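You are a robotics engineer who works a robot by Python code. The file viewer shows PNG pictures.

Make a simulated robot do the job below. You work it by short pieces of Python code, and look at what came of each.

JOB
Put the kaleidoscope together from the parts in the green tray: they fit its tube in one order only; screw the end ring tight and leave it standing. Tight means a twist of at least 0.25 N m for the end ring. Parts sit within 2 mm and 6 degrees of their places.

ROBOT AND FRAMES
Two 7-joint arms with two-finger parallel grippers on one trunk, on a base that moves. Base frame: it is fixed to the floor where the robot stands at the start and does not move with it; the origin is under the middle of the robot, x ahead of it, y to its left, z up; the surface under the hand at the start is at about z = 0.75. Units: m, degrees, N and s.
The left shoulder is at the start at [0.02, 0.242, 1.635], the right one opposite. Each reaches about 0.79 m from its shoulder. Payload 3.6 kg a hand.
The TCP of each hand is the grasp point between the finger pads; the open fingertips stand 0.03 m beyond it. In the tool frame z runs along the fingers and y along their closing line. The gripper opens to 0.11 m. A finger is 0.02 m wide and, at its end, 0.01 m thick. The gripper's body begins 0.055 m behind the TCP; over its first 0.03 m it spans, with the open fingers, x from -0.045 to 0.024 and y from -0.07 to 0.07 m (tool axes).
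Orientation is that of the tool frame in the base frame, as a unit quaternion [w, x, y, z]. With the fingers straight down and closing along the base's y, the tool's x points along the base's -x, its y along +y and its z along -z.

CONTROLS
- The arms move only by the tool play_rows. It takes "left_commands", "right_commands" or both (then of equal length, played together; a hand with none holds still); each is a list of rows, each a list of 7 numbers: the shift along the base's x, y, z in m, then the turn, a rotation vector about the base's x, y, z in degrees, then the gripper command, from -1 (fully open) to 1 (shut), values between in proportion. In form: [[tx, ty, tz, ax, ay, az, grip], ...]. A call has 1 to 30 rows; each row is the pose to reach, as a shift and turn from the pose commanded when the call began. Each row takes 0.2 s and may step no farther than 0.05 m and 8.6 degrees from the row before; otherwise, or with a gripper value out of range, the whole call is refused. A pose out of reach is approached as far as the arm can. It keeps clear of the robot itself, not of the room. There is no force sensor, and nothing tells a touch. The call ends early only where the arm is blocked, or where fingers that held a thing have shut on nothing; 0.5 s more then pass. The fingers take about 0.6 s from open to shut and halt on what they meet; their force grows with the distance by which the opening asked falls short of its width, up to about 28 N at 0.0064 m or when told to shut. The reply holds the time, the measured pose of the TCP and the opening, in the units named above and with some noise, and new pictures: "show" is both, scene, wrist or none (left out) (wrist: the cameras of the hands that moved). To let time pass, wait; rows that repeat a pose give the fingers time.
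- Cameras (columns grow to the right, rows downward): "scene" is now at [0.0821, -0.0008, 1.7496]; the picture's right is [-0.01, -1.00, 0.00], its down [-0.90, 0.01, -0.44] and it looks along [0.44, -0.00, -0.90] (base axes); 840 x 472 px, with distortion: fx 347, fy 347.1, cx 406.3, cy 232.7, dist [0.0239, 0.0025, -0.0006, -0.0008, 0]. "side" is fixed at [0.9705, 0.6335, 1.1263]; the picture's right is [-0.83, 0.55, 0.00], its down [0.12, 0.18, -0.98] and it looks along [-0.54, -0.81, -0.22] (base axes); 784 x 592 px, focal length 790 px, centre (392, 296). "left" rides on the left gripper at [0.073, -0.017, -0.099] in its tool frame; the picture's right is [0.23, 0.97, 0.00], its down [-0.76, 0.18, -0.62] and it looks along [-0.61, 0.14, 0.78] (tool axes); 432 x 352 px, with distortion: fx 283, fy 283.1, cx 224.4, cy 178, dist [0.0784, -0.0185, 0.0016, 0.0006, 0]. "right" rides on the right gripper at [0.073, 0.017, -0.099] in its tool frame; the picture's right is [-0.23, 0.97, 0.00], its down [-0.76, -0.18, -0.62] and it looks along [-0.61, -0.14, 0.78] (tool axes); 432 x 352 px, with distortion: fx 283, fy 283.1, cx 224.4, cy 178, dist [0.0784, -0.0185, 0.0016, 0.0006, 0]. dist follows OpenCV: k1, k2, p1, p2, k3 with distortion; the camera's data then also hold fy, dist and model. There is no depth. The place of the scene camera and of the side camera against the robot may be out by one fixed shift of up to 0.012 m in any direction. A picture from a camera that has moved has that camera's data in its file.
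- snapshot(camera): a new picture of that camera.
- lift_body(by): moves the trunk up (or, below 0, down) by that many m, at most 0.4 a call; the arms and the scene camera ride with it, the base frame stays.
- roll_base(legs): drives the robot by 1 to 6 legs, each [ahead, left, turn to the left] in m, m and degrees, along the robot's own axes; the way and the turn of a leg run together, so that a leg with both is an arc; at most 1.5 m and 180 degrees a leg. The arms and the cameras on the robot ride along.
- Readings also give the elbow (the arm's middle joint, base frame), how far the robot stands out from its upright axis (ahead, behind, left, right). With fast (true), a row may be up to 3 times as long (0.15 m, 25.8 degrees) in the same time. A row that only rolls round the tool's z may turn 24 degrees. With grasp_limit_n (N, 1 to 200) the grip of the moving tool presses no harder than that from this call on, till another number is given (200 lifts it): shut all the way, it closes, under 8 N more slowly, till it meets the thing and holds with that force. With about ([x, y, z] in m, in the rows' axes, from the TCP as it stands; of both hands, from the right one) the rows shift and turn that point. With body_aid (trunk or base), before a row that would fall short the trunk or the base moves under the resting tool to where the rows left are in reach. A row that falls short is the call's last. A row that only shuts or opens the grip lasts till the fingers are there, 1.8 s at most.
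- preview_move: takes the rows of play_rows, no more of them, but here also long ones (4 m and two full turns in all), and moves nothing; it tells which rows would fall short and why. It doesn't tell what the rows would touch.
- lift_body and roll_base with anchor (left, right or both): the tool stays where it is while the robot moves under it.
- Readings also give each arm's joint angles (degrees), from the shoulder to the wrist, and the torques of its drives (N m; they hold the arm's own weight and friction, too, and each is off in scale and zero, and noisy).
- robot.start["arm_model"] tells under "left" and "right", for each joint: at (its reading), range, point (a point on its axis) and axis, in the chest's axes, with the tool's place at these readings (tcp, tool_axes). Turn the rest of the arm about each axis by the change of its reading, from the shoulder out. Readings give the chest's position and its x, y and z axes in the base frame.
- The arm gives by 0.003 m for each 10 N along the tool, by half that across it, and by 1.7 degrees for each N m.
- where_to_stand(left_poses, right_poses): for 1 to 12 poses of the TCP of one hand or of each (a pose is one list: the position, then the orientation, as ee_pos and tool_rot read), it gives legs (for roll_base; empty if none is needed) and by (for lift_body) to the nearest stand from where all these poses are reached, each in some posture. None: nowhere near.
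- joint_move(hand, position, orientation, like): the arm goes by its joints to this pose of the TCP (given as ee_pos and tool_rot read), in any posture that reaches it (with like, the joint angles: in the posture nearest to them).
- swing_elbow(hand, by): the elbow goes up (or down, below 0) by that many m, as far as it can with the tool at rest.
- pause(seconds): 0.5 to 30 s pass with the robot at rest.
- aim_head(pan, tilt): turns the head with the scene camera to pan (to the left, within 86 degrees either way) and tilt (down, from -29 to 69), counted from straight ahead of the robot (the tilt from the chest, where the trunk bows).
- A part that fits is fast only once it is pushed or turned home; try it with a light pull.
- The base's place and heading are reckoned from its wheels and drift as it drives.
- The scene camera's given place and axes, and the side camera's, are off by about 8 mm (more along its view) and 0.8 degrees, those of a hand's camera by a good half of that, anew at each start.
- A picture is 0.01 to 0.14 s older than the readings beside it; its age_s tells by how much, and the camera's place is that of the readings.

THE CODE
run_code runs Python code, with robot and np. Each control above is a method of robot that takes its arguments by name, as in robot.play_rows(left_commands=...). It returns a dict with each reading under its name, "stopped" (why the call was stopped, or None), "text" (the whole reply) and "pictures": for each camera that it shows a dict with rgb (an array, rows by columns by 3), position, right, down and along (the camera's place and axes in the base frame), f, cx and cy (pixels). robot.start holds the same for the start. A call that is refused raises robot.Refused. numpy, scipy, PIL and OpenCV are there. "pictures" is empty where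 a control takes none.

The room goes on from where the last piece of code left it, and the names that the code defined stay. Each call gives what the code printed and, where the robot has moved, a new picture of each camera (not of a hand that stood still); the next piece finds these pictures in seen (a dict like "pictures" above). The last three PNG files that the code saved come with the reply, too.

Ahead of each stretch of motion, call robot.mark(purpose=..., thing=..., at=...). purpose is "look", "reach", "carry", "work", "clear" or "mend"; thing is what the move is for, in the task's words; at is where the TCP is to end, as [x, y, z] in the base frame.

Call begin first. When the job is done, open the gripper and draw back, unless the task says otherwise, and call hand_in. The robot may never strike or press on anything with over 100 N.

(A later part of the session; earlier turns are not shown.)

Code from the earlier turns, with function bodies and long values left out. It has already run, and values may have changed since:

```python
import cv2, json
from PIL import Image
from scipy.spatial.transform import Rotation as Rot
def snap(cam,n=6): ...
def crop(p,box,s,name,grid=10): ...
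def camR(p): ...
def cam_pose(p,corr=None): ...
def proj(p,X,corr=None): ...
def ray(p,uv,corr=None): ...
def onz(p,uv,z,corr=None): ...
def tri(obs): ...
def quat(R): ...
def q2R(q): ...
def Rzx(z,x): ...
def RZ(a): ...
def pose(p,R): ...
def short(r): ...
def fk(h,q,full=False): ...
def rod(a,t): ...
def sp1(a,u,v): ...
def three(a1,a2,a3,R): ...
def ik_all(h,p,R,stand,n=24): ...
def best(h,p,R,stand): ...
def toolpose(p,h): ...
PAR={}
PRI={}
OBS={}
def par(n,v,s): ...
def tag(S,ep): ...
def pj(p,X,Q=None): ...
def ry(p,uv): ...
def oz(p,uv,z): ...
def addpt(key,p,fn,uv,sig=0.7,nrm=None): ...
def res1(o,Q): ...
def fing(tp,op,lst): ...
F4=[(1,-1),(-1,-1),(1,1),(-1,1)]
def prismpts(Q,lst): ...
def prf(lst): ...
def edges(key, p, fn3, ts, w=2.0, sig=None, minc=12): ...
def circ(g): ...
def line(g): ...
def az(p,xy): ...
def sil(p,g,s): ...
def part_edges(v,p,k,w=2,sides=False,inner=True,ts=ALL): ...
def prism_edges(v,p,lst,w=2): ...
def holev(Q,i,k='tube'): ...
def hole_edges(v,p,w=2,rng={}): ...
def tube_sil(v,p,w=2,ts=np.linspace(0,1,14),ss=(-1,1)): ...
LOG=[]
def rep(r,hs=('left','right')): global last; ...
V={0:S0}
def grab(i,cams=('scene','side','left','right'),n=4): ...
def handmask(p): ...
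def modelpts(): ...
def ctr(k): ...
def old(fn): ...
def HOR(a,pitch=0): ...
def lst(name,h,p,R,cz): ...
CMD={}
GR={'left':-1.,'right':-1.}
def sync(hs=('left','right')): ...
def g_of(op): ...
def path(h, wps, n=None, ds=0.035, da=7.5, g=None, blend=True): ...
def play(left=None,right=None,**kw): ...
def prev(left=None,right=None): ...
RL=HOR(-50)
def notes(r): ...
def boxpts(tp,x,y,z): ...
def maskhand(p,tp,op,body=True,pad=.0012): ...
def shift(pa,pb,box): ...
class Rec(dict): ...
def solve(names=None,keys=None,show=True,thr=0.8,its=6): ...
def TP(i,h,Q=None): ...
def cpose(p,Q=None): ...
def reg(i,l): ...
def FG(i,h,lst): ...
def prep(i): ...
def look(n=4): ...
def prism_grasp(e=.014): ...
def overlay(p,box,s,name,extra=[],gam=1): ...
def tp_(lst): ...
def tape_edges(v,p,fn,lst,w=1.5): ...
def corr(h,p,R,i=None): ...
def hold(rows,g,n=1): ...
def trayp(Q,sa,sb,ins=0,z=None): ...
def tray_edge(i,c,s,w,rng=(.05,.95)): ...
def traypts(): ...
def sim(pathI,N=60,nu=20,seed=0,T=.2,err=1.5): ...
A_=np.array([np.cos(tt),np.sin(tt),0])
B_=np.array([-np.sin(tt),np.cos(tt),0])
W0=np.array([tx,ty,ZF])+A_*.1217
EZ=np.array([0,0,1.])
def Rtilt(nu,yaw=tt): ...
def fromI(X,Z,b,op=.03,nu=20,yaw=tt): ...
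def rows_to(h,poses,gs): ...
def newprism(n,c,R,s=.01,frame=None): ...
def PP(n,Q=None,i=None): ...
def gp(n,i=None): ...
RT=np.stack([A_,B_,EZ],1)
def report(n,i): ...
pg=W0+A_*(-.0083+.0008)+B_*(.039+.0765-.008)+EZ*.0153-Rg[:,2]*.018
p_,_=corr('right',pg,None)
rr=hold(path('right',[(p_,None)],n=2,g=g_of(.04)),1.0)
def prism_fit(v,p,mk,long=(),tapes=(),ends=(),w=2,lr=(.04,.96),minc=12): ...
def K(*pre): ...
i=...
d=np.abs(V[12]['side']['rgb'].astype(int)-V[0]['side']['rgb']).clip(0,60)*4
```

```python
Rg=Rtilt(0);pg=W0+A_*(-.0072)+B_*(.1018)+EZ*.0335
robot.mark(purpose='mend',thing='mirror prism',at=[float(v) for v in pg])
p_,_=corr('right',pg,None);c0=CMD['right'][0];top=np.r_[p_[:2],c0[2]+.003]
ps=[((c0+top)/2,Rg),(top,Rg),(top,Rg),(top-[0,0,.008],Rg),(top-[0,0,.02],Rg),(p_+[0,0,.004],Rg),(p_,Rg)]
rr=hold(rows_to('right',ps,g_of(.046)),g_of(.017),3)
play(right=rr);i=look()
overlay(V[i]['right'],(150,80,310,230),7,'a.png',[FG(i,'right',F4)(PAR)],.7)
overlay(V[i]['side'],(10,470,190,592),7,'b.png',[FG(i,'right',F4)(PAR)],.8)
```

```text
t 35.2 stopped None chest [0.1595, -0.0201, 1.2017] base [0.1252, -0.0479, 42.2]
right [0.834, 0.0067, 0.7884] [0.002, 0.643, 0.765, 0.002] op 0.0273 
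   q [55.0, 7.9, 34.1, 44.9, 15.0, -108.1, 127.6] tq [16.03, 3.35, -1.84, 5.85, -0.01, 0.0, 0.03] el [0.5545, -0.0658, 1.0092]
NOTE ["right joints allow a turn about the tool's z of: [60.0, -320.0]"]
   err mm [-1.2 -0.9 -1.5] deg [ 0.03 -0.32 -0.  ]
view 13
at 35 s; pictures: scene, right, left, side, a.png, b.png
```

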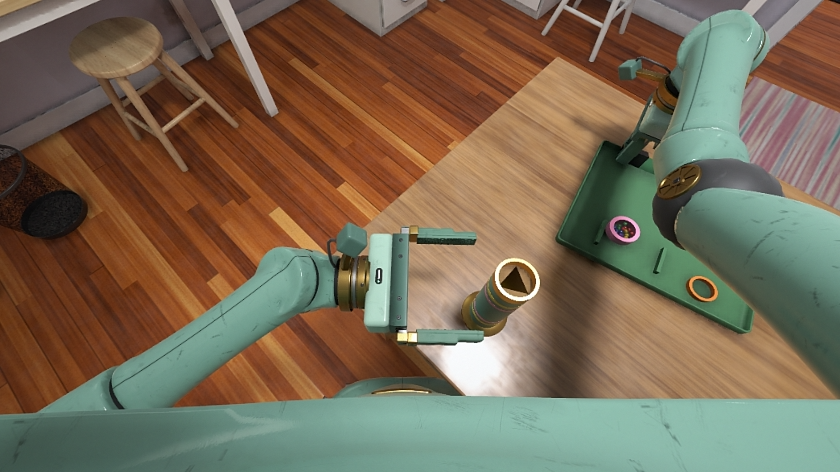

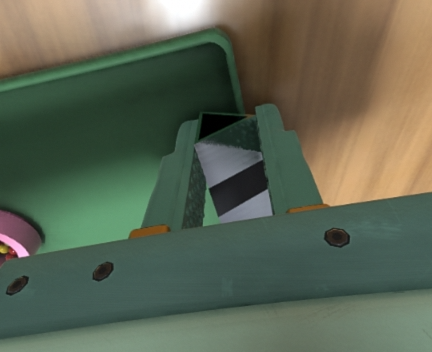

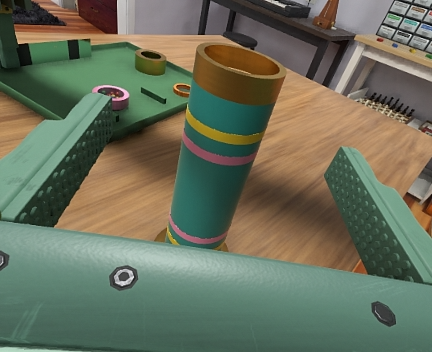

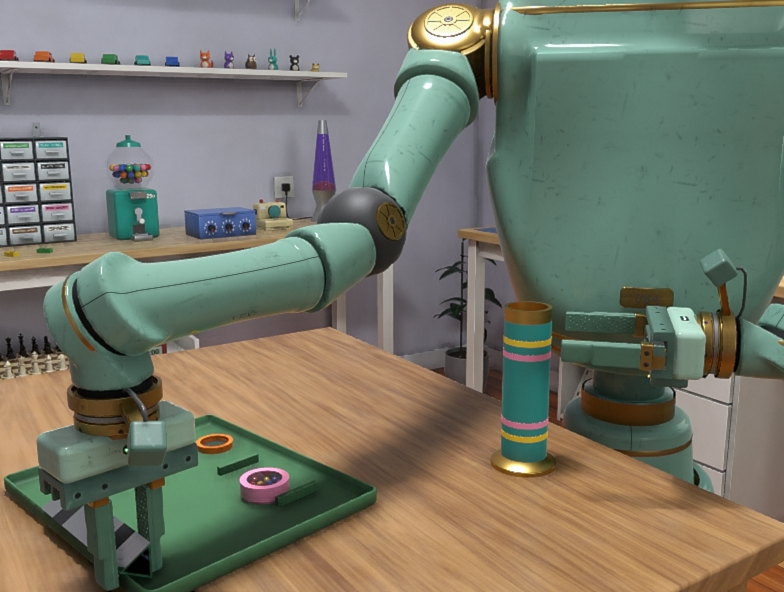

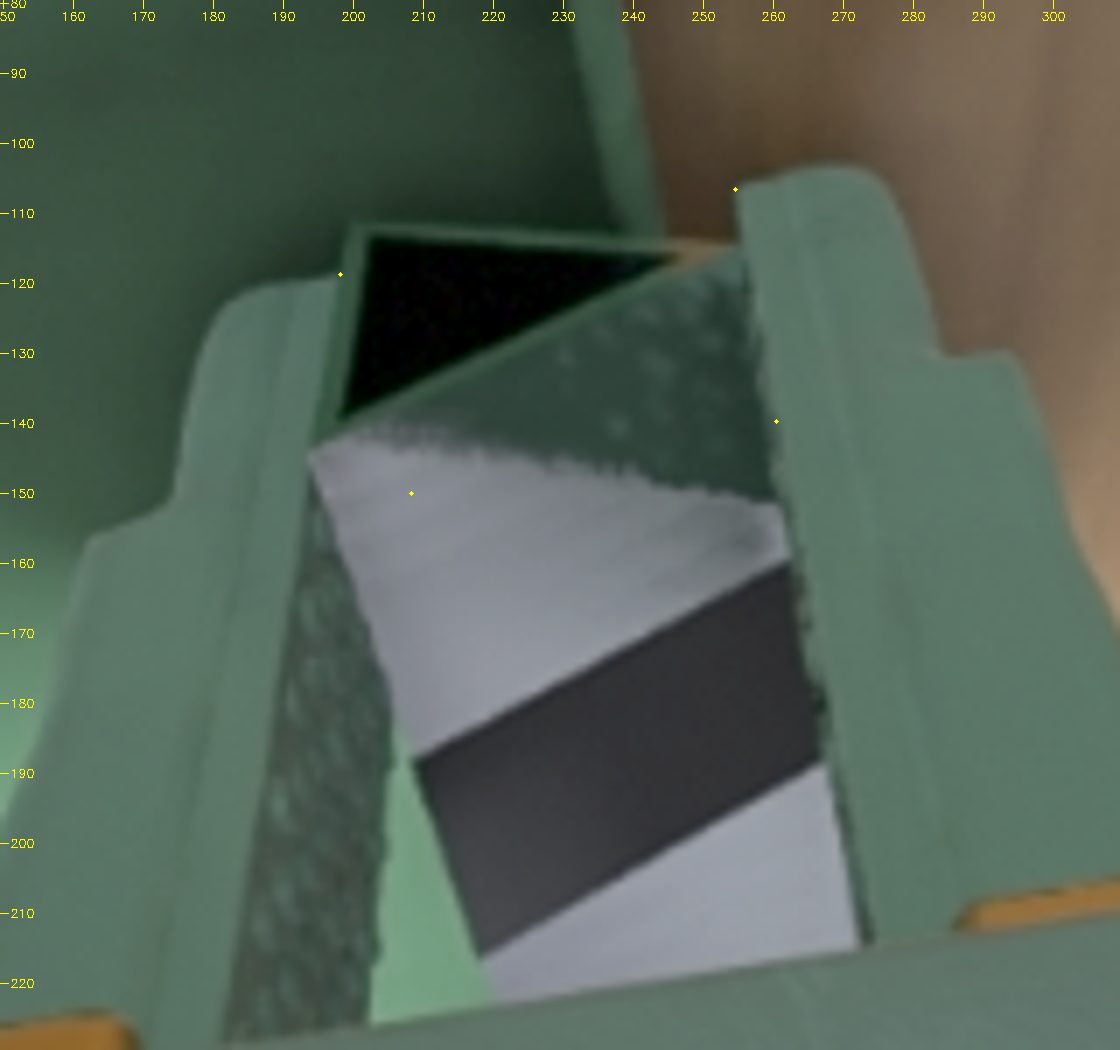

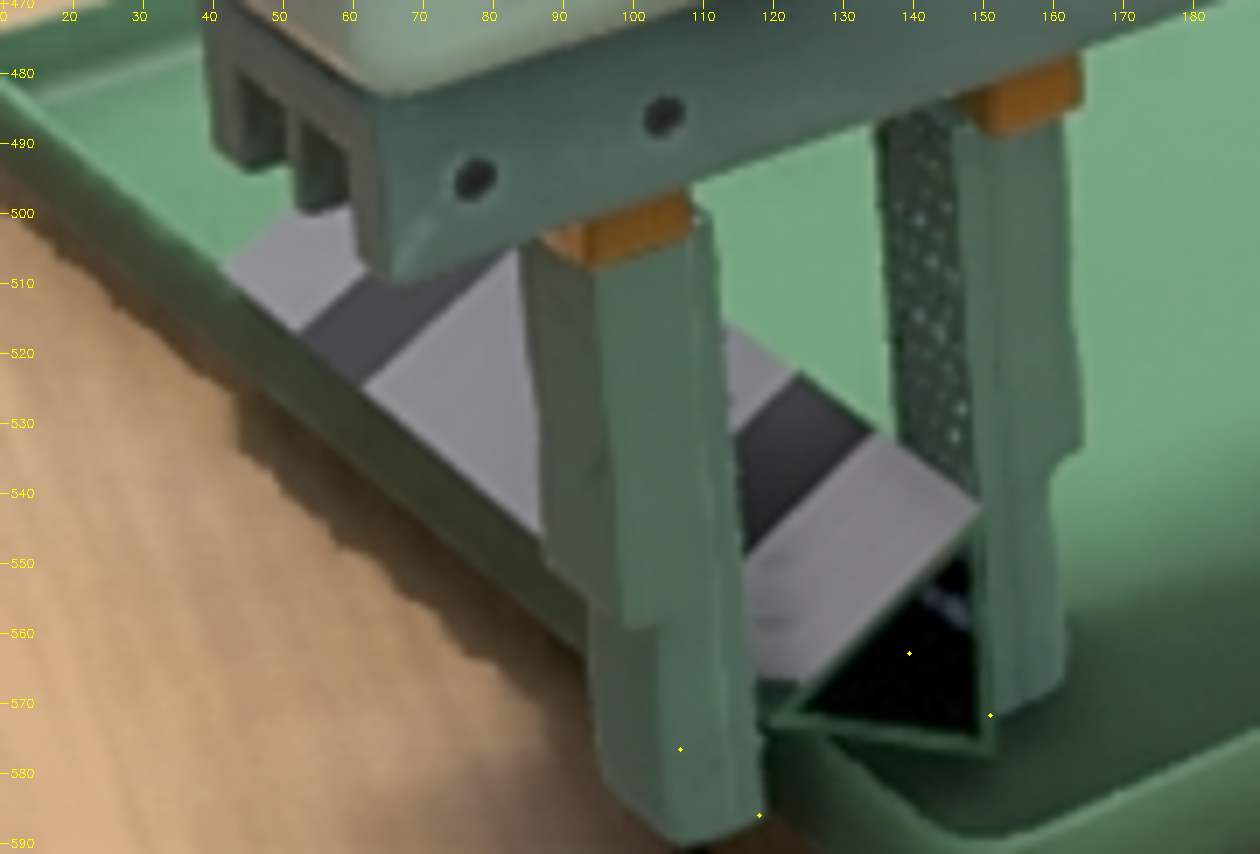

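```python
robot.mark(purpose='carry',thing='mirror prism',at=[0.416,0.013,1.08])
play(right=[[0,0,z,0,0,0,GR['right']] for z in (.002,.004,.006)]);i=look()
overlay(V[i]['right'],(150,80,310,230),7,'a.png',[FG(i,'right',F4)(PAR)],.7)
overlay(V[i]['side'],(10,470,190,592),7,'b.png',[FG(i,'right',F4)(PAR)],.8)
```

```text
t 36.1 stopped None chest [0.1594, -0.0201, 1.2018] base [0.1252, -0.0479, 42.2]
right [0.834, 0.0077, 0.7948] [0.002, 0.643, 0.765, 0.002] op 0.0273 
   q [55.2, 7.3, 34.7, 46.4, 15.1, -109.9, 128.0] tq [16.46, 3.56, -1.9, 5.54, -0.08, -0.03, 0.06] el [0.5538, -0.0628, 1.0099]
NOTE ["right joints allow a turn about the tool's z of: [60.0, -320.0]"]
   err mm [-1.2  0.1 -1.1] deg [ 0.03 -0.32 -0.  ]
view 14
at 36 s; pictures: scene, right, side, a.png, b.png
```

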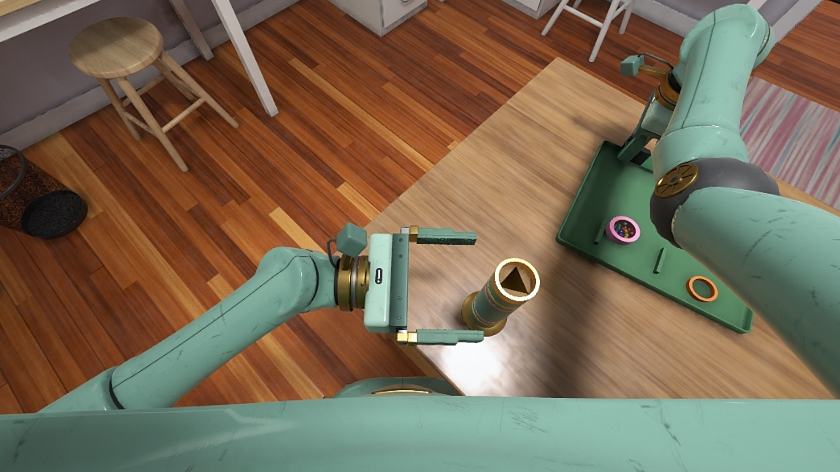

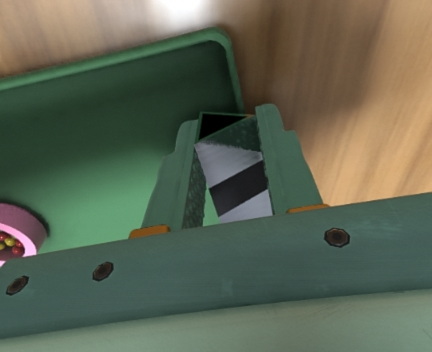

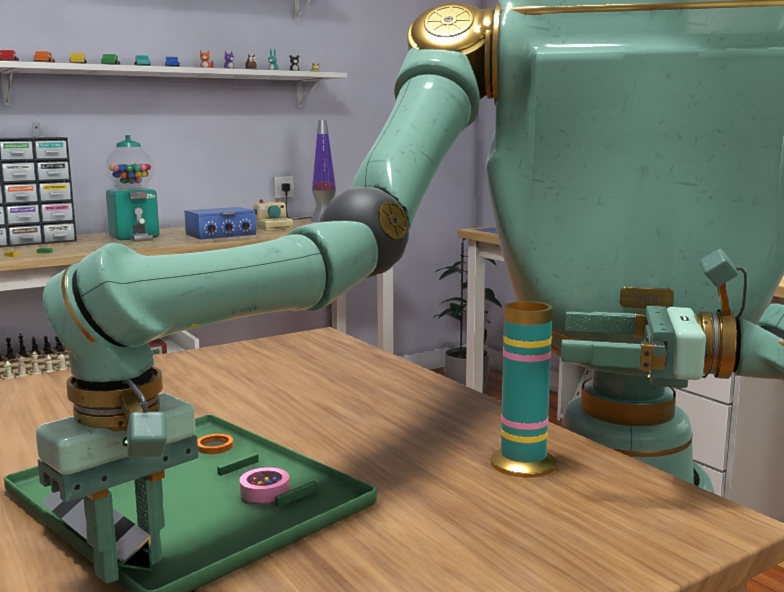

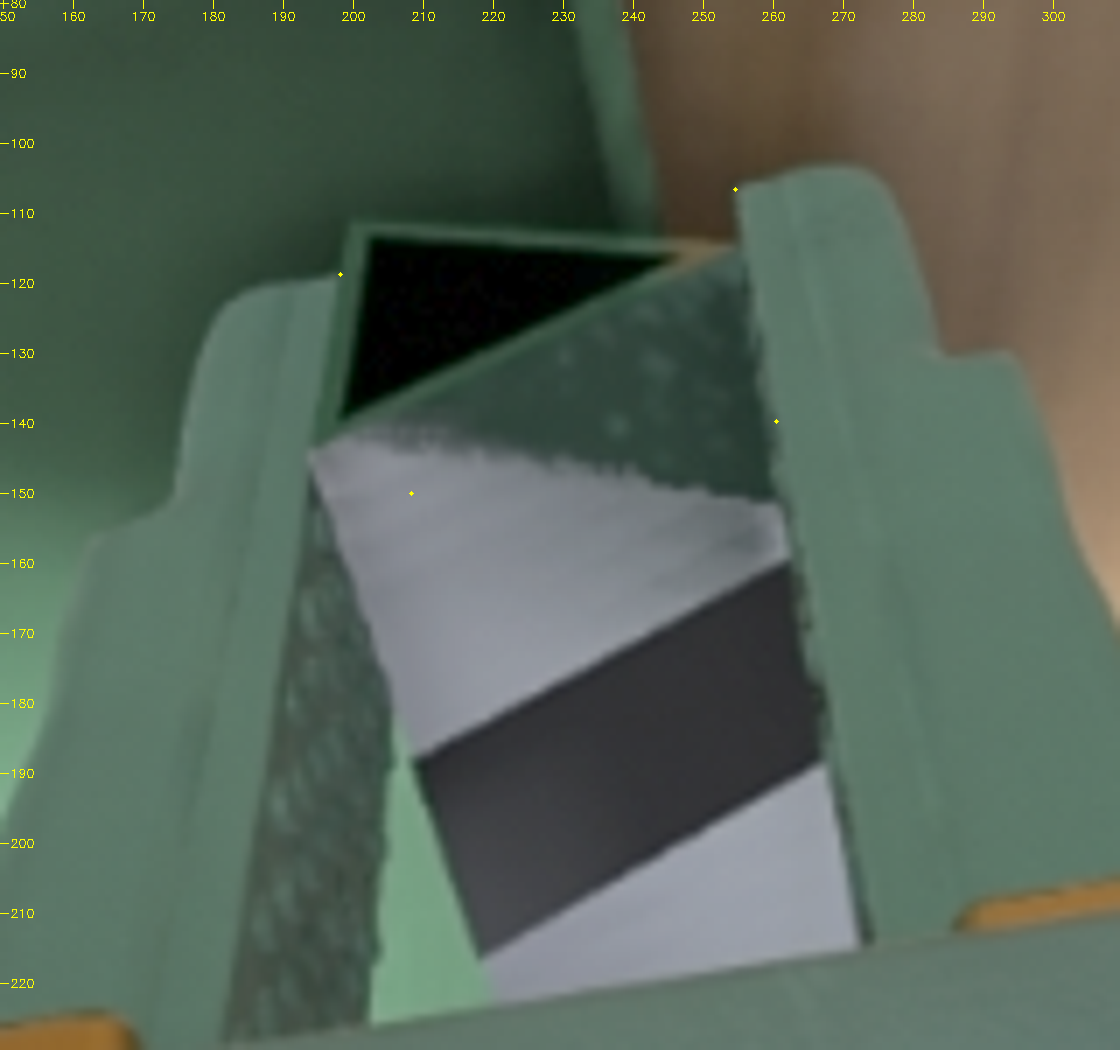

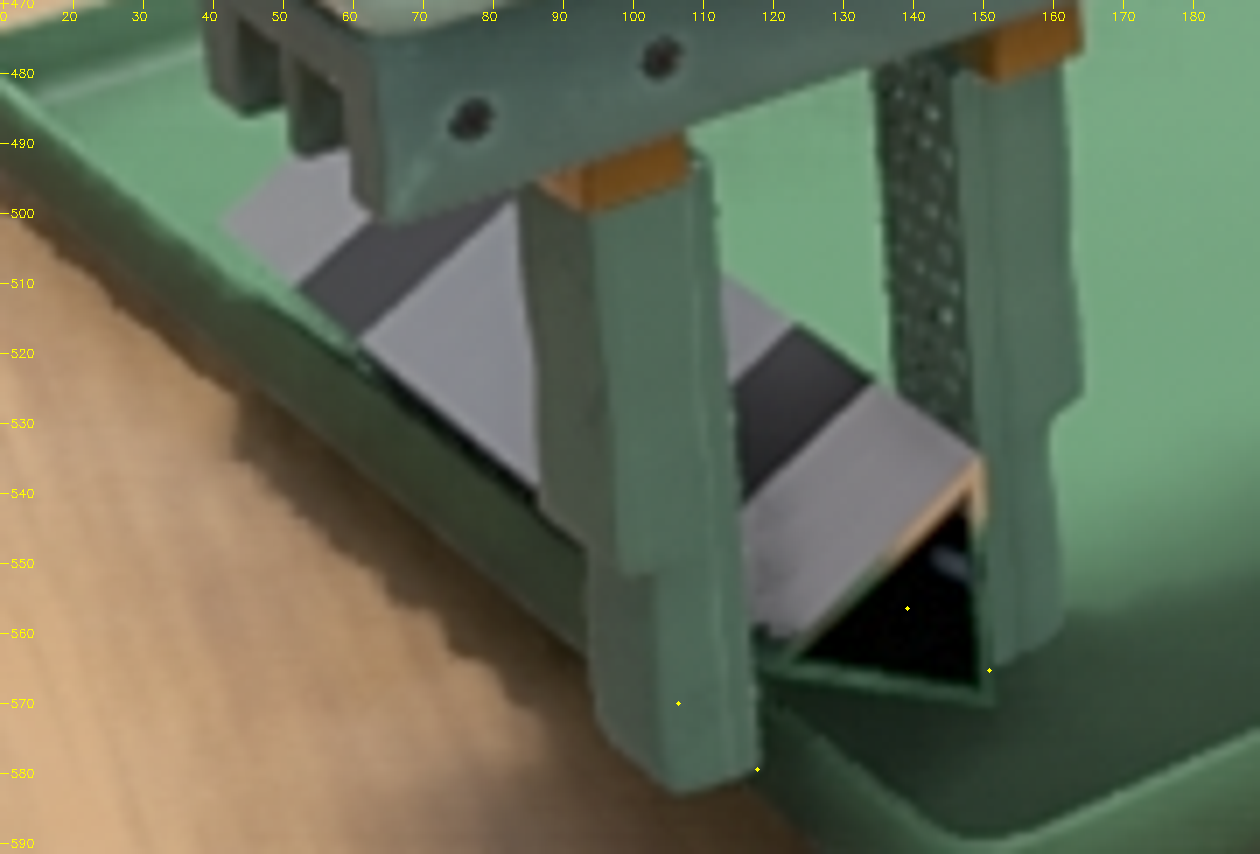

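```python
play(right=[[0,0,z,0,0,0,GR['right']] for z in (.004,.011,.019,.027,.034,.038)]);i=look()
print(shift(V[13]['right'],V[i]['right'],(205,165,265,212)))
```

```text
t 37.8 stopped None chest [0.1596, -0.0201, 1.2018] base [0.1252, -0.0479, 42.2]
right [0.8322, 0.0073, 0.8326] [0.002, 0.643, 0.765, 0.002] op 0.0273 
   q [56.7, 4.3, 38.2, 54.5, 15.2, -119.6, 129.7] tq [16.29, 3.24, -2.51, 5.15, -0.1, 0.06, 0.05] el [0.5478, -0.0522, 1.0129]
NOTE ["right joints allow a turn about the tool's z of: [70.0, -330.0]"]
   err mm [-3.  -0.3 -1.3] deg [ 0.03 -0.32 -0.  ]
view 15
(array([ 0.27, -0.17]), 0.996)
at 38 s; pictures: scene, right, side
```

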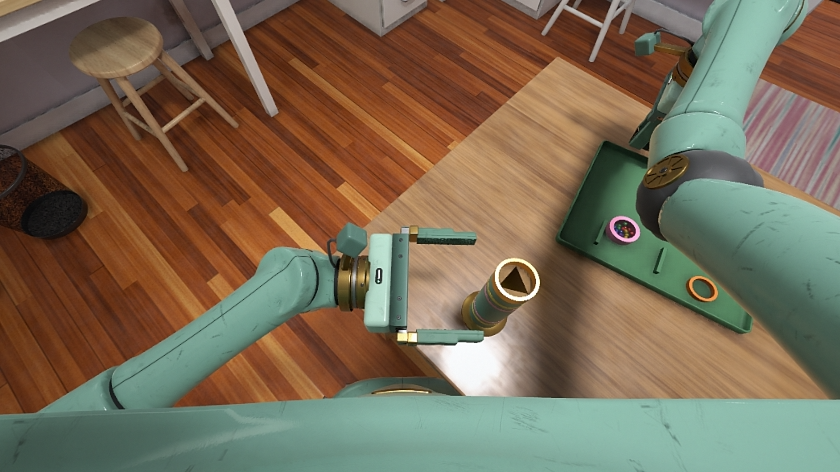

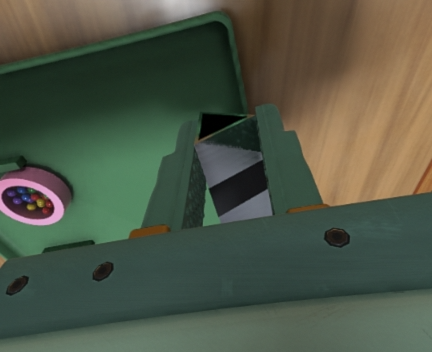

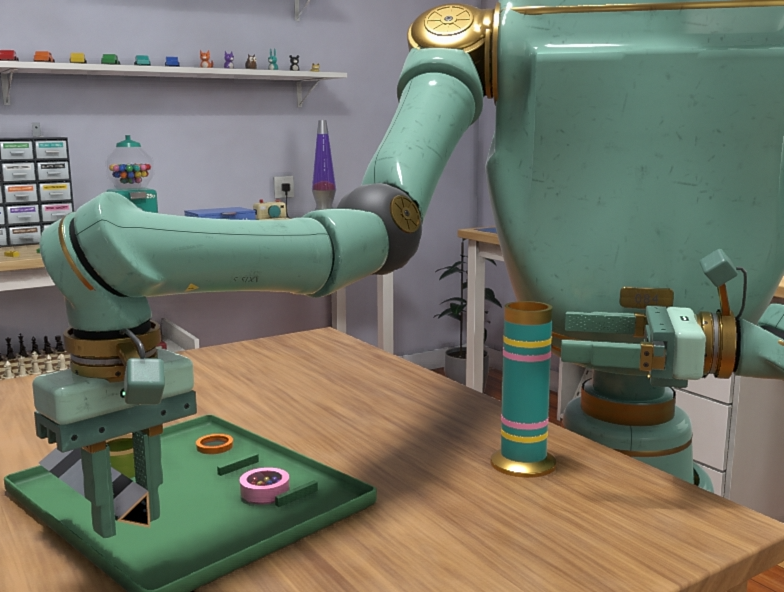

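```python
r=robot.lift_body(by=0.175,anchor='left');rep(r);notes(r);sync(['right']);i=look()
print(shift(V[13]['right'],V[i]['right'],(205,165,265,212)))
```

```text
t 40.9 stopped None chest [0.1313, -0.0446, 1.3768] base [0.1252, -0.0479, 42.2]
left [0.3651, 0.0812, 0.9003] [0.299, 0.641, -0.299, 0.641] op 0.1102 
   q [7.6, 7.3, -42.2, 60.3, 139.3, -71.3, 75.0] tq [6.32, -2.34, -0.43, 6.2, 0.62, -0.28, 0.19] el [0.0086, 0.198, 1.069]
right [0.8336, 0.007, 1.0064] [0.002, 0.643, 0.765, 0.002] op 0.0273 
   q [63.3, 7.9, 49.0, 30.2, -7.0, -101.6, 124.0] tq [17.9, 2.24, -2.16, 4.98, 0.03, -0.06, 0.07] el [0.5571, -0.0727, 1.248]
view 16
(array([ 0.46, -0.32]), 0.985)
at 41 s; pictures: scene, right, left, side
```

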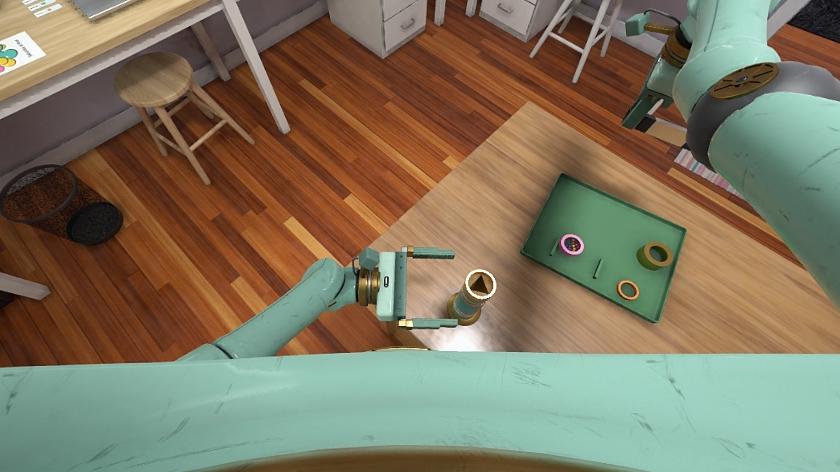

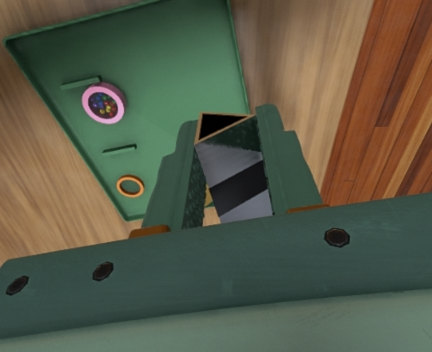

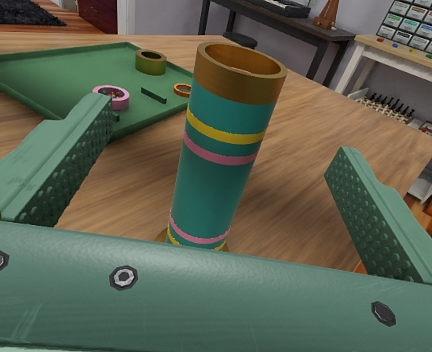

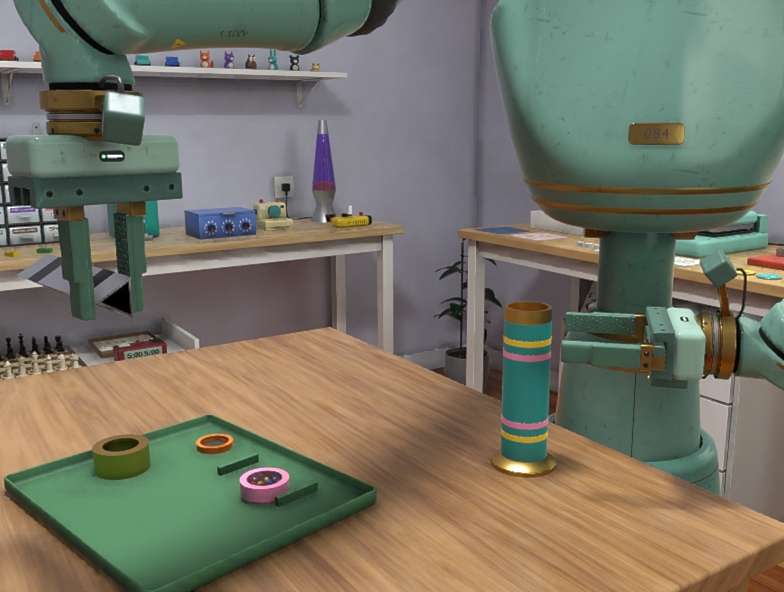

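```python
newprism('PH',[-.0655,-.0046,.017],np.array([[0,1,0],[0,0,1],[1,0,0.]]))
addpt('16t',V[16]['right'],gp('PH',16)([('n',1,2),('n',1,0),('n',1,1),('f',1,2)]),[(193.3,144.2),(208.3,188.2),(218,216.6),(199.5,110.8)],1.5)
solve(['PH'],['16t'],show=['PH'])
for w in (4,1.5):
    for i in (14,15,16):
        prism_fit('%dright'%i,V[i]['right'],gp('PH',i),tapes=[('na',1,0),('na',1,1)],w=w)
    for i in (14,15):
        prism_fit('%dside'%i,V[i]['side'],gp('PH',i),long='a',w=w,lr=(.05,.65))
    for k in ('pink','orange'): part_edges('16right',V[16]['right'],k,1.5)
    part_edges('15right',V[15]['right'],'pink',w)
    for i in (11,16):
        part_edges('%dscene'%i,V[i]['scene'],'tube',1.3);hole_edges('%dscene'%i,V[i]['scene'],1.5)
        for k in ('pink','orange'): part_edges('%dscene'%i,V[i]['scene'],k,1.1)
    part_edges('16scene',V[16]['scene'],'ring',1.2)
    part_edges('16left',V[16]['left'],'tube',1.5);tube_sil('16left',V[16]['left'],min(w,3),np.linspace(0,.8,14))
    solve(show=['PH','tube','hole','c_left','c_right','c_side','prism','s_16_left','s_16_right'] if w<2 else False,its=3)
def prpts(n,i=None): return [line(gp(n,i)([(k,-1,2),(k,1,2)]))(PAR,np.linspace(0,1,12)) for k in 'afn']
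overlay(V[16]['right'],(150,80,310,230),7,'a.png',prpts('PH',16),.7)
overlay(V[16]['side'],(0,220,160,330),8,'b.png',prpts('PH',16)+[FG(16,'right',F4)(PAR)],.8)
overlay(V[11]['scene'],(485,250,550,310),16,'c.png',[],.8)
```

```text
PH [-0.0642 -0.0048  0.016  -0.0082 -0.0073  0.0096] +- [ 1.5  1.6  2.4 30.6 26.9 22.8]
{}
c_side [-0.0032  0.0085 -0.0027  0.0029  0.0013  0.0059] +- [1.8 0.9 1.  1.  2.  0.8]
c_left [-0.0013 -0.0027  0.0045 -0.0031 -0.0025 -0.002 ] +- [0.4 0.3 0.5 1.3 1.5 1.5]
c_right [-0.0025  0.003  -0.0005 -0.0054 -0.0028 -0.0009] +- [0.3 0.3 0.4 1.3 1.3 1.4]
prism [ 0.7781 -0.065   1.7965  0.1532  0.032 ] +- [0.2 0.4 2.1 0.4 0.1]
tube [0.4078 0.029  0.9281 0.025  0.0208] +- [0.3 0.4 0.3 0.1 0.1]
hole [ 0.0121  0.0199 -1.6221] +- [0.3 0.1 7. ]
s_16_left [ 0.0002  0.0004 -0.      0.0014  0.0019  0.0004] +- [0.3 0.4 0.3 1.7 1.6 2. ]
s_16_right [ 0.0001  0.0003  0.0001  0.0006 -0.0003  0.0011] +- [0.4 0.4 0.5 1.5 1.5 1.5]
PH [-0.0646 -0.0048  0.0168 -0.0101 -0.0036  0.0062] +- [ 0.9  0.4  0.7  8.5 10.   7. ]
{'10righttrayfar': 1.07}
at 41 s; pictures: a.png, b.png, c.png
```

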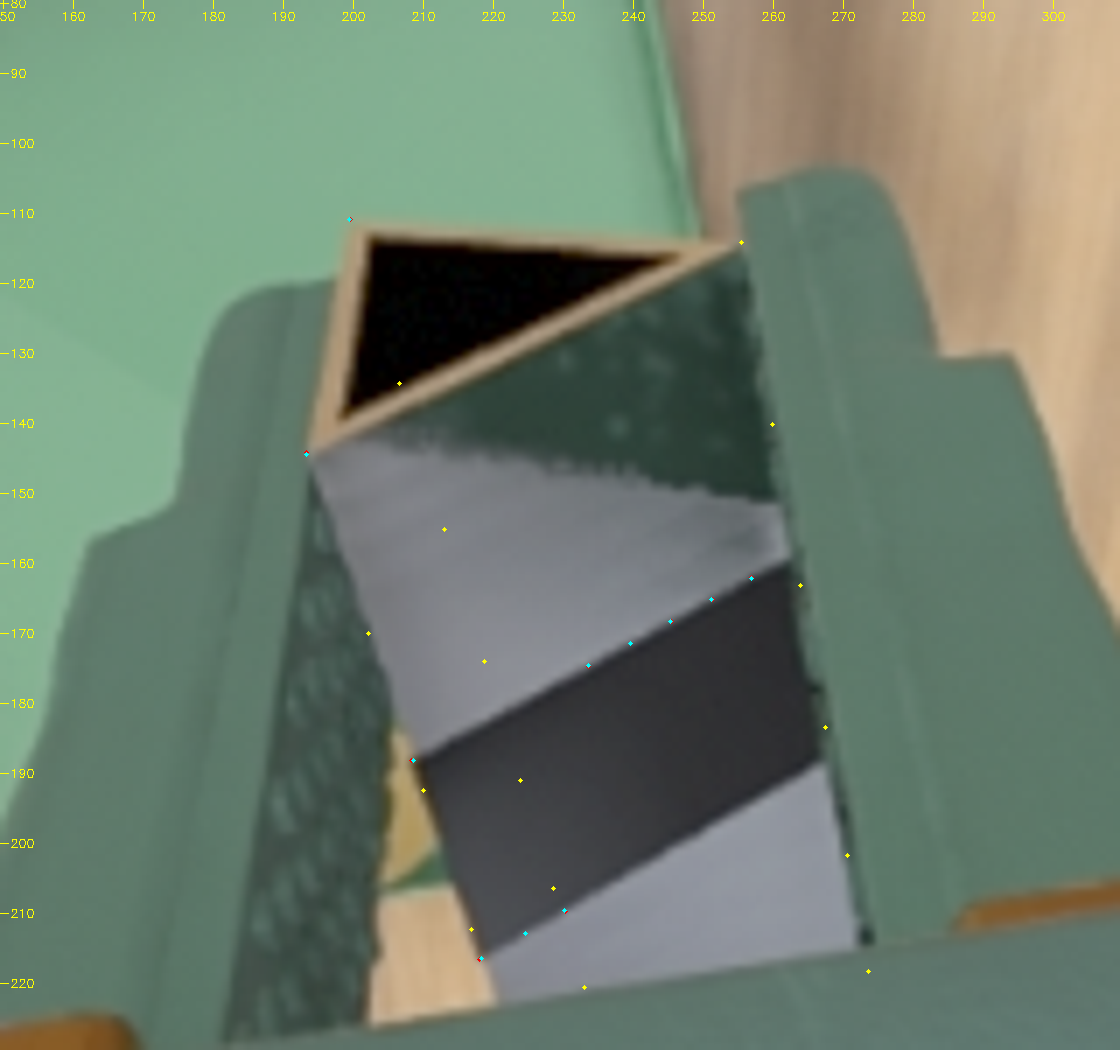

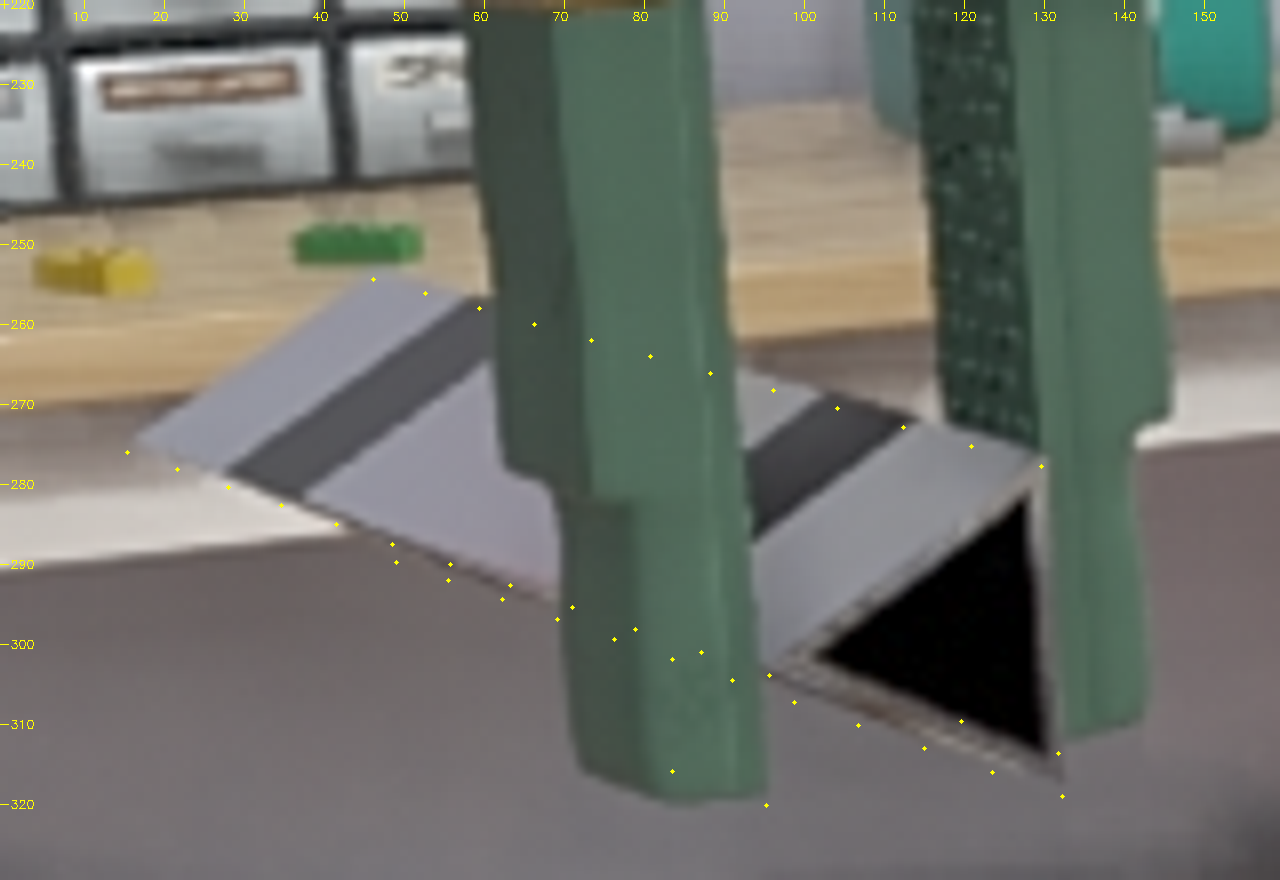

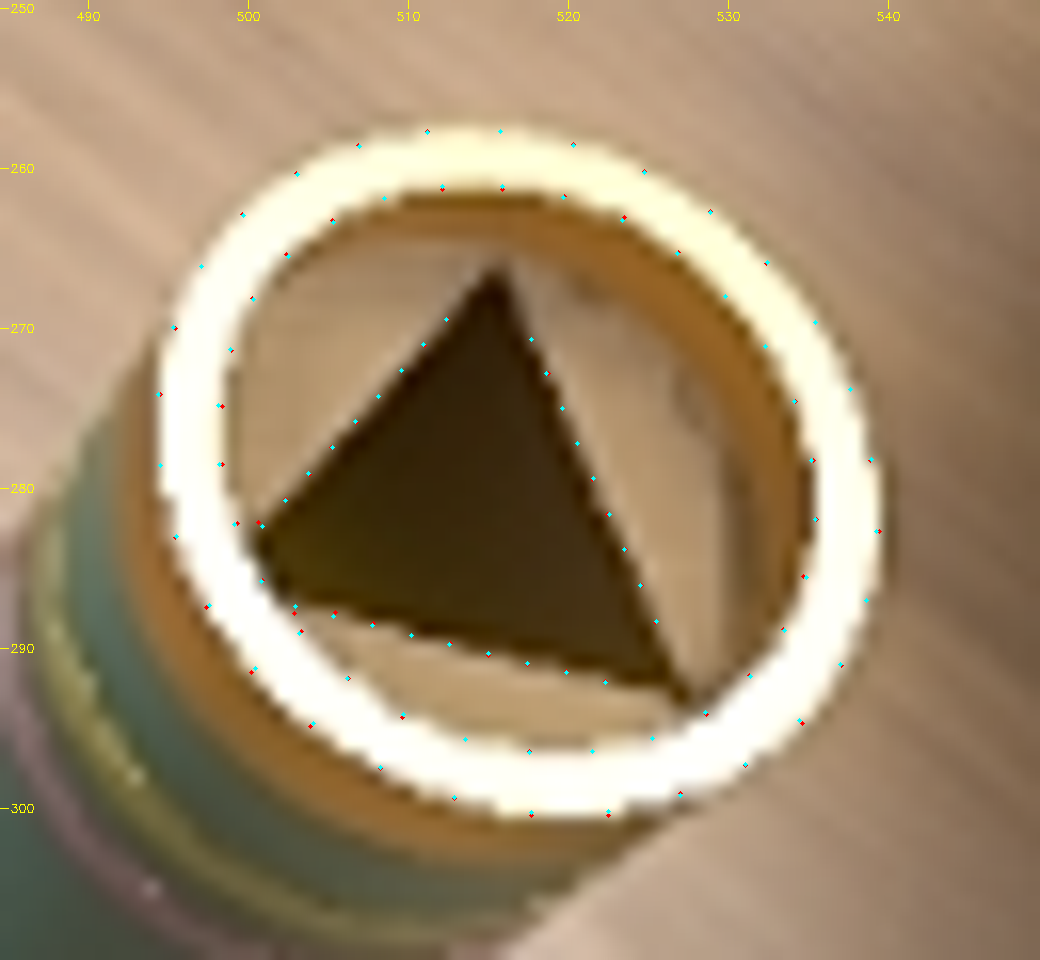

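```python
def prism_target(zb,tube='tube',ang=None,n='PH'):
    a=(PAR['hole'][2] if ang is None else ang)+2*np.pi/3;zp=np.array([np.cos(a),np.sin(a),0]);Rp=np.stack([np.cross(EZ,zp),EZ,zp],1)
    c,R=PP(n);T=Rp@R.T;return np.r_[PAR[tube][:2],zb+PAR['prism'][3]/2]-T@c,T
pt,Rt=prism_target(.938);print(pt,np.degrees(np.arctan2(Rt[1,2],Rt[0,2])))
pL=np.r_[PAR['tube'][:2],.893]-.008*RL[:,2];pl_,_=corr('left',pL,None);print(pl_-CMD['left'][0],Rot.from_matrix(TP(16,'left')[1]@RL.T).as_rotvec(degrees=True),Rot.from_matrix(CMD['left'][1]@RL.T).as_rotvec(degrees=True))
rr=path('right',[(pt+[.035,0,.014],Rt),(pt,Rt)],n=20)
ll=path('left',[(pl_,RL)],n=8);ll=[[0,0,0,0,0,0,-1.]]*12+[l[:6]+[g_of(.11-.046*(j+1)/8)] for j,l in enumerate(ll)]
prev(ll,rr)
prev(right=rr+rows_to('right',[(pt-[0,0,d],Rt) for d in (.04,.08,.12,.14)],GR['right']))
lst('hi','right',pt,Rt,1.377);lst('lo','right',pt-[0,0,.14],Rt,1.377)
```

```text
[0.4195 0.016  1.0791] 117.64055281564845
[ 0.0373 -0.0464 -0.0073] [0.0796 0.1063 0.0107] [-0.1127  0.142   0.3139]
right hand would fall short: row 17, 18, 19, 20 (row 17: joint 3, 6 at its end (1 is at the shoulder); short by 0.024 m and 6.0 degrees; another posture of the arm reaches the last pose; with body_aid the robot looks for a place from which the rows are in reach)
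every row is in reach
hi 1.377
    [ -23.    6.   14.  117.  132. -102.  127.] [ 0.26 -0.3   1.08]
    [ -18.  -10.   25.  117.  137. -128.  142.] [ 0.23 -0.23  1.07]
    [  48.   69. -109.  117. -137.  -46.   19.] [ 0.57 -0.35  1.28]
    [-17.  54. -26. 117. 160. -47.  75.] [ 0.45 -0.41  1.18]
    [-24.  38. -10. 117. 142. -61.  97.] [ 0.38 -0.4   1.14]
    [-26.  22.   3. 117. 134. -80. 113.] [ 0.31 -0.37  1.1 ]
lo 1.377
    [ -17.    7.    8.   84.  134. -103.  100.] [ 0.29 -0.29  1.07]
    [ -14.   -5.   23.   84.  130. -123.  111.] [ 0.26 -0.23  1.07]
    [  49.   44. -131.   84. -111.  -75.   14.] [ 0.57 -0.25  1.2 ]
    [  32.   50. -103.   84. -136.  -64.   24.] [ 0.54 -0.3   1.18]
    [-13.  32. -24.  84. 156. -72.  74.] [ 0.39 -0.35  1.11]
    [-17.  20.  -7.  84. 143. -86.  88.] [ 0.33 -0.33  1.09]
at 41 s; pictures: scene, side
```

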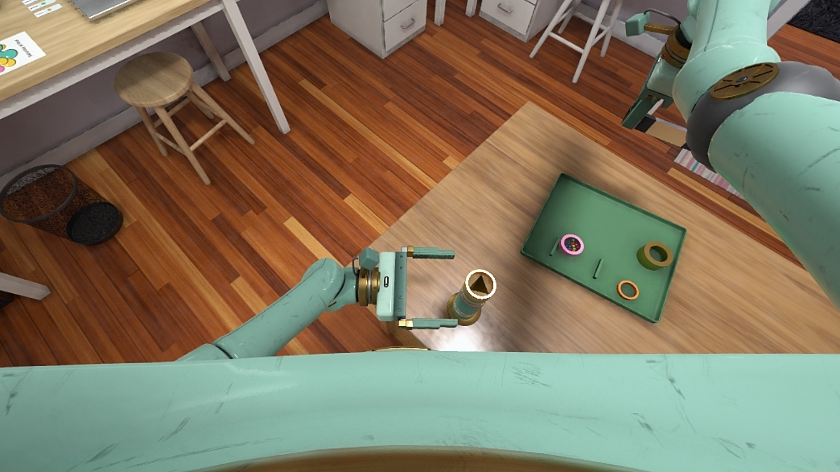

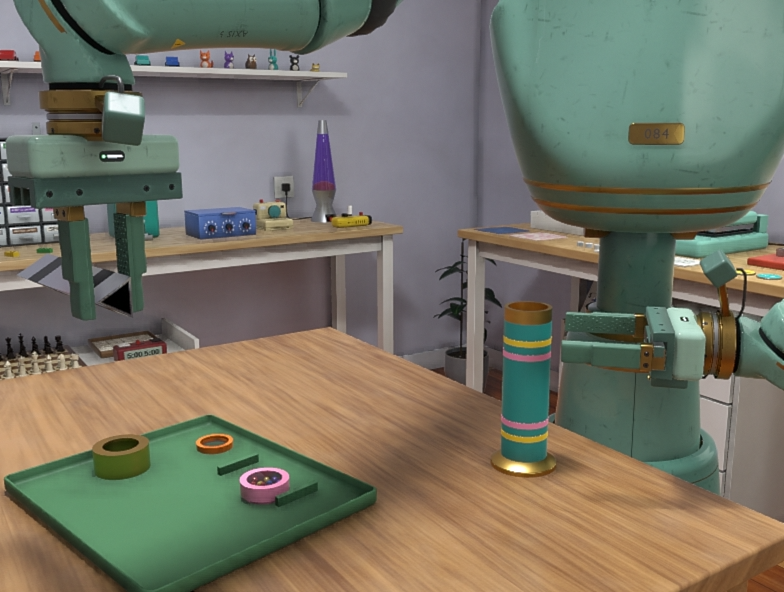

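```python
def chest(l=None):
    l=l or last;U,_,Vt=np.linalg.svd(np.array(l['chest axes']).T);return np.array(l['chest position']),U@Vt
def track(h,q,poses,ch=None,Wt=np.ones(7),sub=3):
    o,C=ch or chest();q=np.array(q,float);out=[];P0,R0=fk(h,q);P0=C@P0+o;R0=C@R0
    for p1,R1 in poses:
        rv=Rot.from_matrix(R1@R0.T).as_rotvec()
        for f in np.linspace(0,1,sub+1)[1:]:
            p=C.T@(P0+(p1-P0)*f-o);R=C.T@cv2.Rodrigues(rv*f)[0]@R0
            for it in range(3):
                P,T,pp,ax=fk(h,q,True);J=np.r_[np.cross(ax,P-pp).T,ax.T]*Wt;e=np.r_[p-P,Rot.from_matrix(R@T.T).as_rotvec()]
                q=q+np.degrees(Wt*(J.T@np.linalg.solve(J@J.T+1e-6*np.eye(6),e)))
        out.append((q.copy(),C@fk(h,q,True)[2][3]+o));P0,R0=p1,R1
    return out
def poses_of(h,rows): return [(CMD[h][0]+r[:3],Rot.from_rotvec(r[3:6],degrees=True).as_matrix()@CMD[h][1]) for r in rows]
for a,b,h in ((2,3,'left'),(2,3,'right'),(4,5,'right')):
    o=track(h,LOG[a][h+'_joint angles'],[(np.array(LOG[b][h+'_ee_pos']),q2R(LOG[b][h+'_tool_rot']))],chest(LOG[b]),sub=30)[-1];print(o[0].round(0),LOG[b][h+'_joint angles'])
for q,E in track('right',last['right_joint angles'],poses_of('right',rr))[::3]: print(q.round(0),E)
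print('joint line')
q0=np.array(last['right_joint angles']);q1=np.array([-24,38,-10,117,142,-61,97.]);o,C=chest()
for f in np.linspace(0,1,9):
    P,T,pp,ax=fk('right',q0+(q1-q0)*f,True);print((C@P+o).round(3),(C@(P+T@[-.141,-.005,.017])+o).round(3),(C@pp[3]+o).round(3),(C@T[:,2]).round(2),(C@T[:,0]).round(2))
```

```text
[  61.  -53.  128.   91.   61. -178.  102.] [-5.7, 1.9, -23.5, 91.1, 114.5, -81.1, 107.3]
[ 31.   5.  17.  39.  19. -82. 101.] [30.8, 4.4, 18.2, 39.3, 17.8, -82.2, 100.1]
[  40.    2.   31.   56.   18. -107.  126.] [40.3, 1.7, 32.9, 56.6, 17.0, -107.2, 125.3]
[  61.    5.   52.   39.   -4. -106.  122.] [ 0.5435 -0.0611  1.2331]
[  58.   -9.   67.   70.    7. -126.  112.] [ 0.4895 -0.015   1.2118]
[  63.  -17.   84.   87.   17. -143.  107.] [0.4638 0.0199 1.2317]
[  74.  -20.  105.   99.   23. -160.  102.] [0.4637 0.0419 1.2746]
[  85.  -16.  128.  108.   25. -175.   95.] [0.4885 0.0399 1.3214]
[  90.   -7.  146.  113.   22. -187.   87.] [0.522  0.0163 1.3434]
[  87.   -4.  158.  116.   21. -194.   78.] [0.5308 0.0043 1.3261]
joint line
[0.833 0.008 1.008] [ 0.852 -0.132  0.991] [ 0.558 -0.071  1.247] [ 0.01  0.   -1.  ] [-0.17  0.98  0.  ]
[ 0.852 -0.033  0.979] [ 0.861 -0.171  0.944] [ 0.546 -0.105  1.202] [ 0.12  0.14 -0.98] [-0.09  0.99  0.13]
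[ 0.863 -0.058  0.972] [ 0.878 -0.19   0.921] [ 0.529 -0.144  1.164] [ 0.25  0.26 -0.93] [-0.11  0.96  0.24]
[ 0.855 -0.059  0.979] [ 0.887 -0.18   0.912] [ 0.506 -0.186  1.134] [ 0.33  0.41 -0.85] [-0.22  0.91  0.35]
[ 0.816 -0.037  0.988] [ 0.871 -0.14   0.907] [ 0.48  -0.231  1.115] [ 0.31  0.59 -0.75] [-0.38  0.8   0.47]
[ 0.743 -0.004  0.996] [ 0.812 -0.079  0.897] [ 0.452 -0.277  1.106] [ 0.17  0.76 -0.63] [-0.5   0.62  0.61]
[0.639 0.022 1.006] [ 0.704 -0.019  0.887] [ 0.424 -0.322  1.107] [-0.07  0.87 -0.48] [-0.51  0.38  0.77]
[0.52  0.028 1.03 ] [0.557 0.019 0.893] [ 0.397 -0.365  1.119] [-0.32  0.91 -0.27] [-0.33  0.16  0.93]
[0.411 0.015 1.074] [0.395 0.027 0.934] [ 0.374 -0.405  1.14 ] [-0.47  0.89  0.01] [0.03 0.01 1.  ]
at 41 s; pictures: none, as the robot has not moved
```

```python
from scipy.spatial.transform import Slerp
def mixR(Ra,Rb,f): return cv2.Rodrigues(Rot.from_matrix(Rb@Ra.T).as_rotvec()*f)[0]@Ra
c0,R0=CMD['right']
cands={}
for nm,wp,f in [('a',[.70,.02,1.03],.75),('b',[.66,-.03,1.03],.9),('c',[.70,.0,1.0],1.),('d',[.62,-.06,1.02],.7),('e',[.75,.03,1.05],1.)]:
    r_=path('right',[(wp,mixR(R0,Rt,f)),(pt+[.045,0,.014],Rt),(pt,Rt)]);cands[nm]=r_;o=track('right',last['right_joint angles'],poses_of('right',r_))
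    print(nm,len(r_),o[len(o)//2][0].round(0),o[-1][0].round(0),o[-1][1],robot.preview_move(right_commands=r_)['text'][:150])
print(robot.preview_move(right_commands=rr)['text'])
```

```text
a 19 [  71.    1.  116.   64.   28. -161.  108.] [  87.   -4.  159.  117.   25. -198.   80.] [0.5292 0.0046 1.3207] every row is in reach
b 20 [  74.   10.  131.   66.   22. -173.  106.] [  87.   -4.  159.  117.   25. -198.   80.] [0.529  0.0048 1.3206] every row is in reach
c 22 [  49.   29.  107.    1.   36. -131.   98.] [ 27.  59. 100. -95.  24. -55.  41.] [ 0.5372 -0.3833  1.2504] every row is in reach
d 17 [  74.   -3.  120.   89.   23. -171.   96.] [  86.   -5.  159.  117.   21. -193.   76.] [0.5257 0.0078 1.3189] every row is in reach
e 23 [ -6956.  -3946. -24468.  15313.  12475.  11238.   -142.] [ -9187.  -3757. -24981.  15237.  12763.  10269.  -1983.] [ 0.2184 -0.1486  1.0826] right hand would fall short: row 11, 12, 13, 15, 16, 17, 18, 19, 20, 21, 22, 23 (row 11: the arm is stretched; short by 0.007 m and 8.0 degrees; anoth
every row is in reach
at 41 s; pictures: scene, side
```

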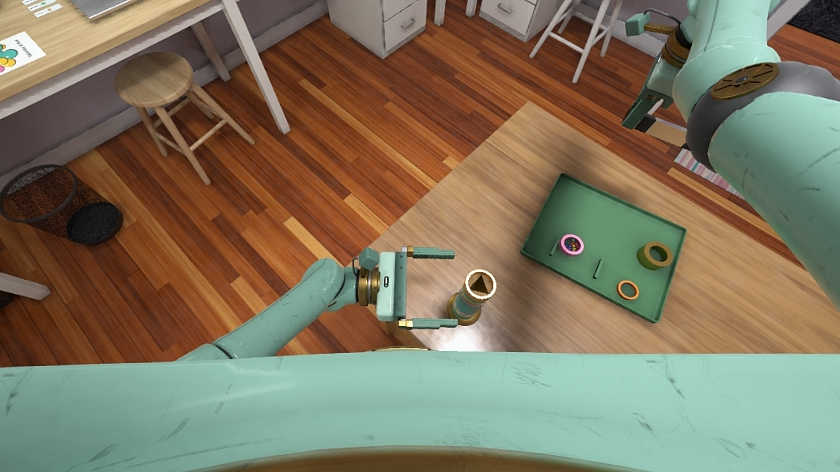

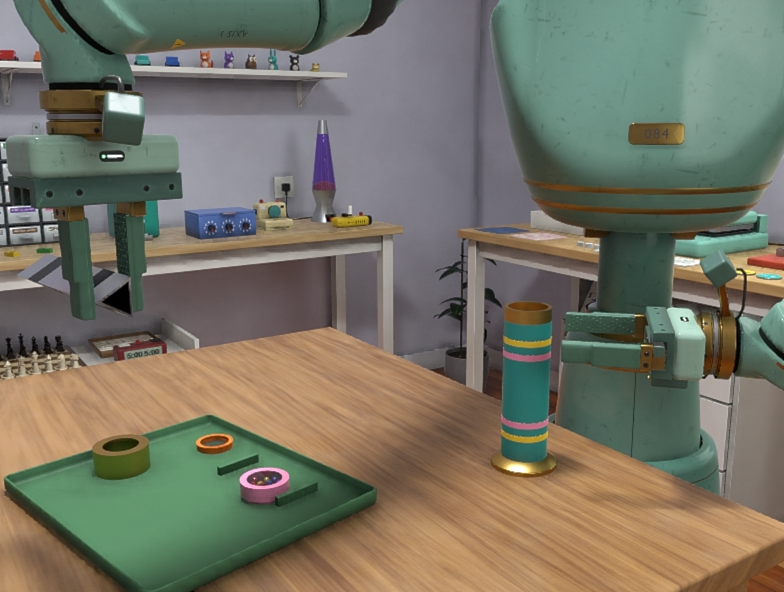

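```python
robot.mark(purpose='carry',thing='mirror prism',at=[float(v) for v in pt])
wp=pt+[.05,0,.025]
r=robot.joint_move(hand='right',position=[float(v) for v in wp],orientation=quat(Rt),like=[-12,45,-12,113,135,-65,100]);rep(r,['right']);notes(r)
CMD['right']=(wp,Rt);print((np.array(r['right_ee_pos'])-wp)*1e3);i=look()
print(shift(V[13]['right'],V[i]['right'],(205,165,265,212)))
```

```text
t 45.8 stopped None chest [0.1313, -0.0446, 1.3768] base [0.1252, -0.0479, 42.2]
right [0.4713, 0.0156, 1.1035] [-0.603, 0.365, 0.606, 0.369] op 0.0272 
   q [-18.0, 41.5, -5.0, 114.9, 146.3, -65.0, 103.3] tq [3.88, 5.93, 3.7, 5.29, 0.87, 0.12, -0.01] el [0.4063, -0.3974, 1.1426]
[ 1.7655 -0.3559 -0.6398]
view 17
(array([0.61, 0.12]), 0.948)
at 46 s; pictures: scene, right, left, side
```

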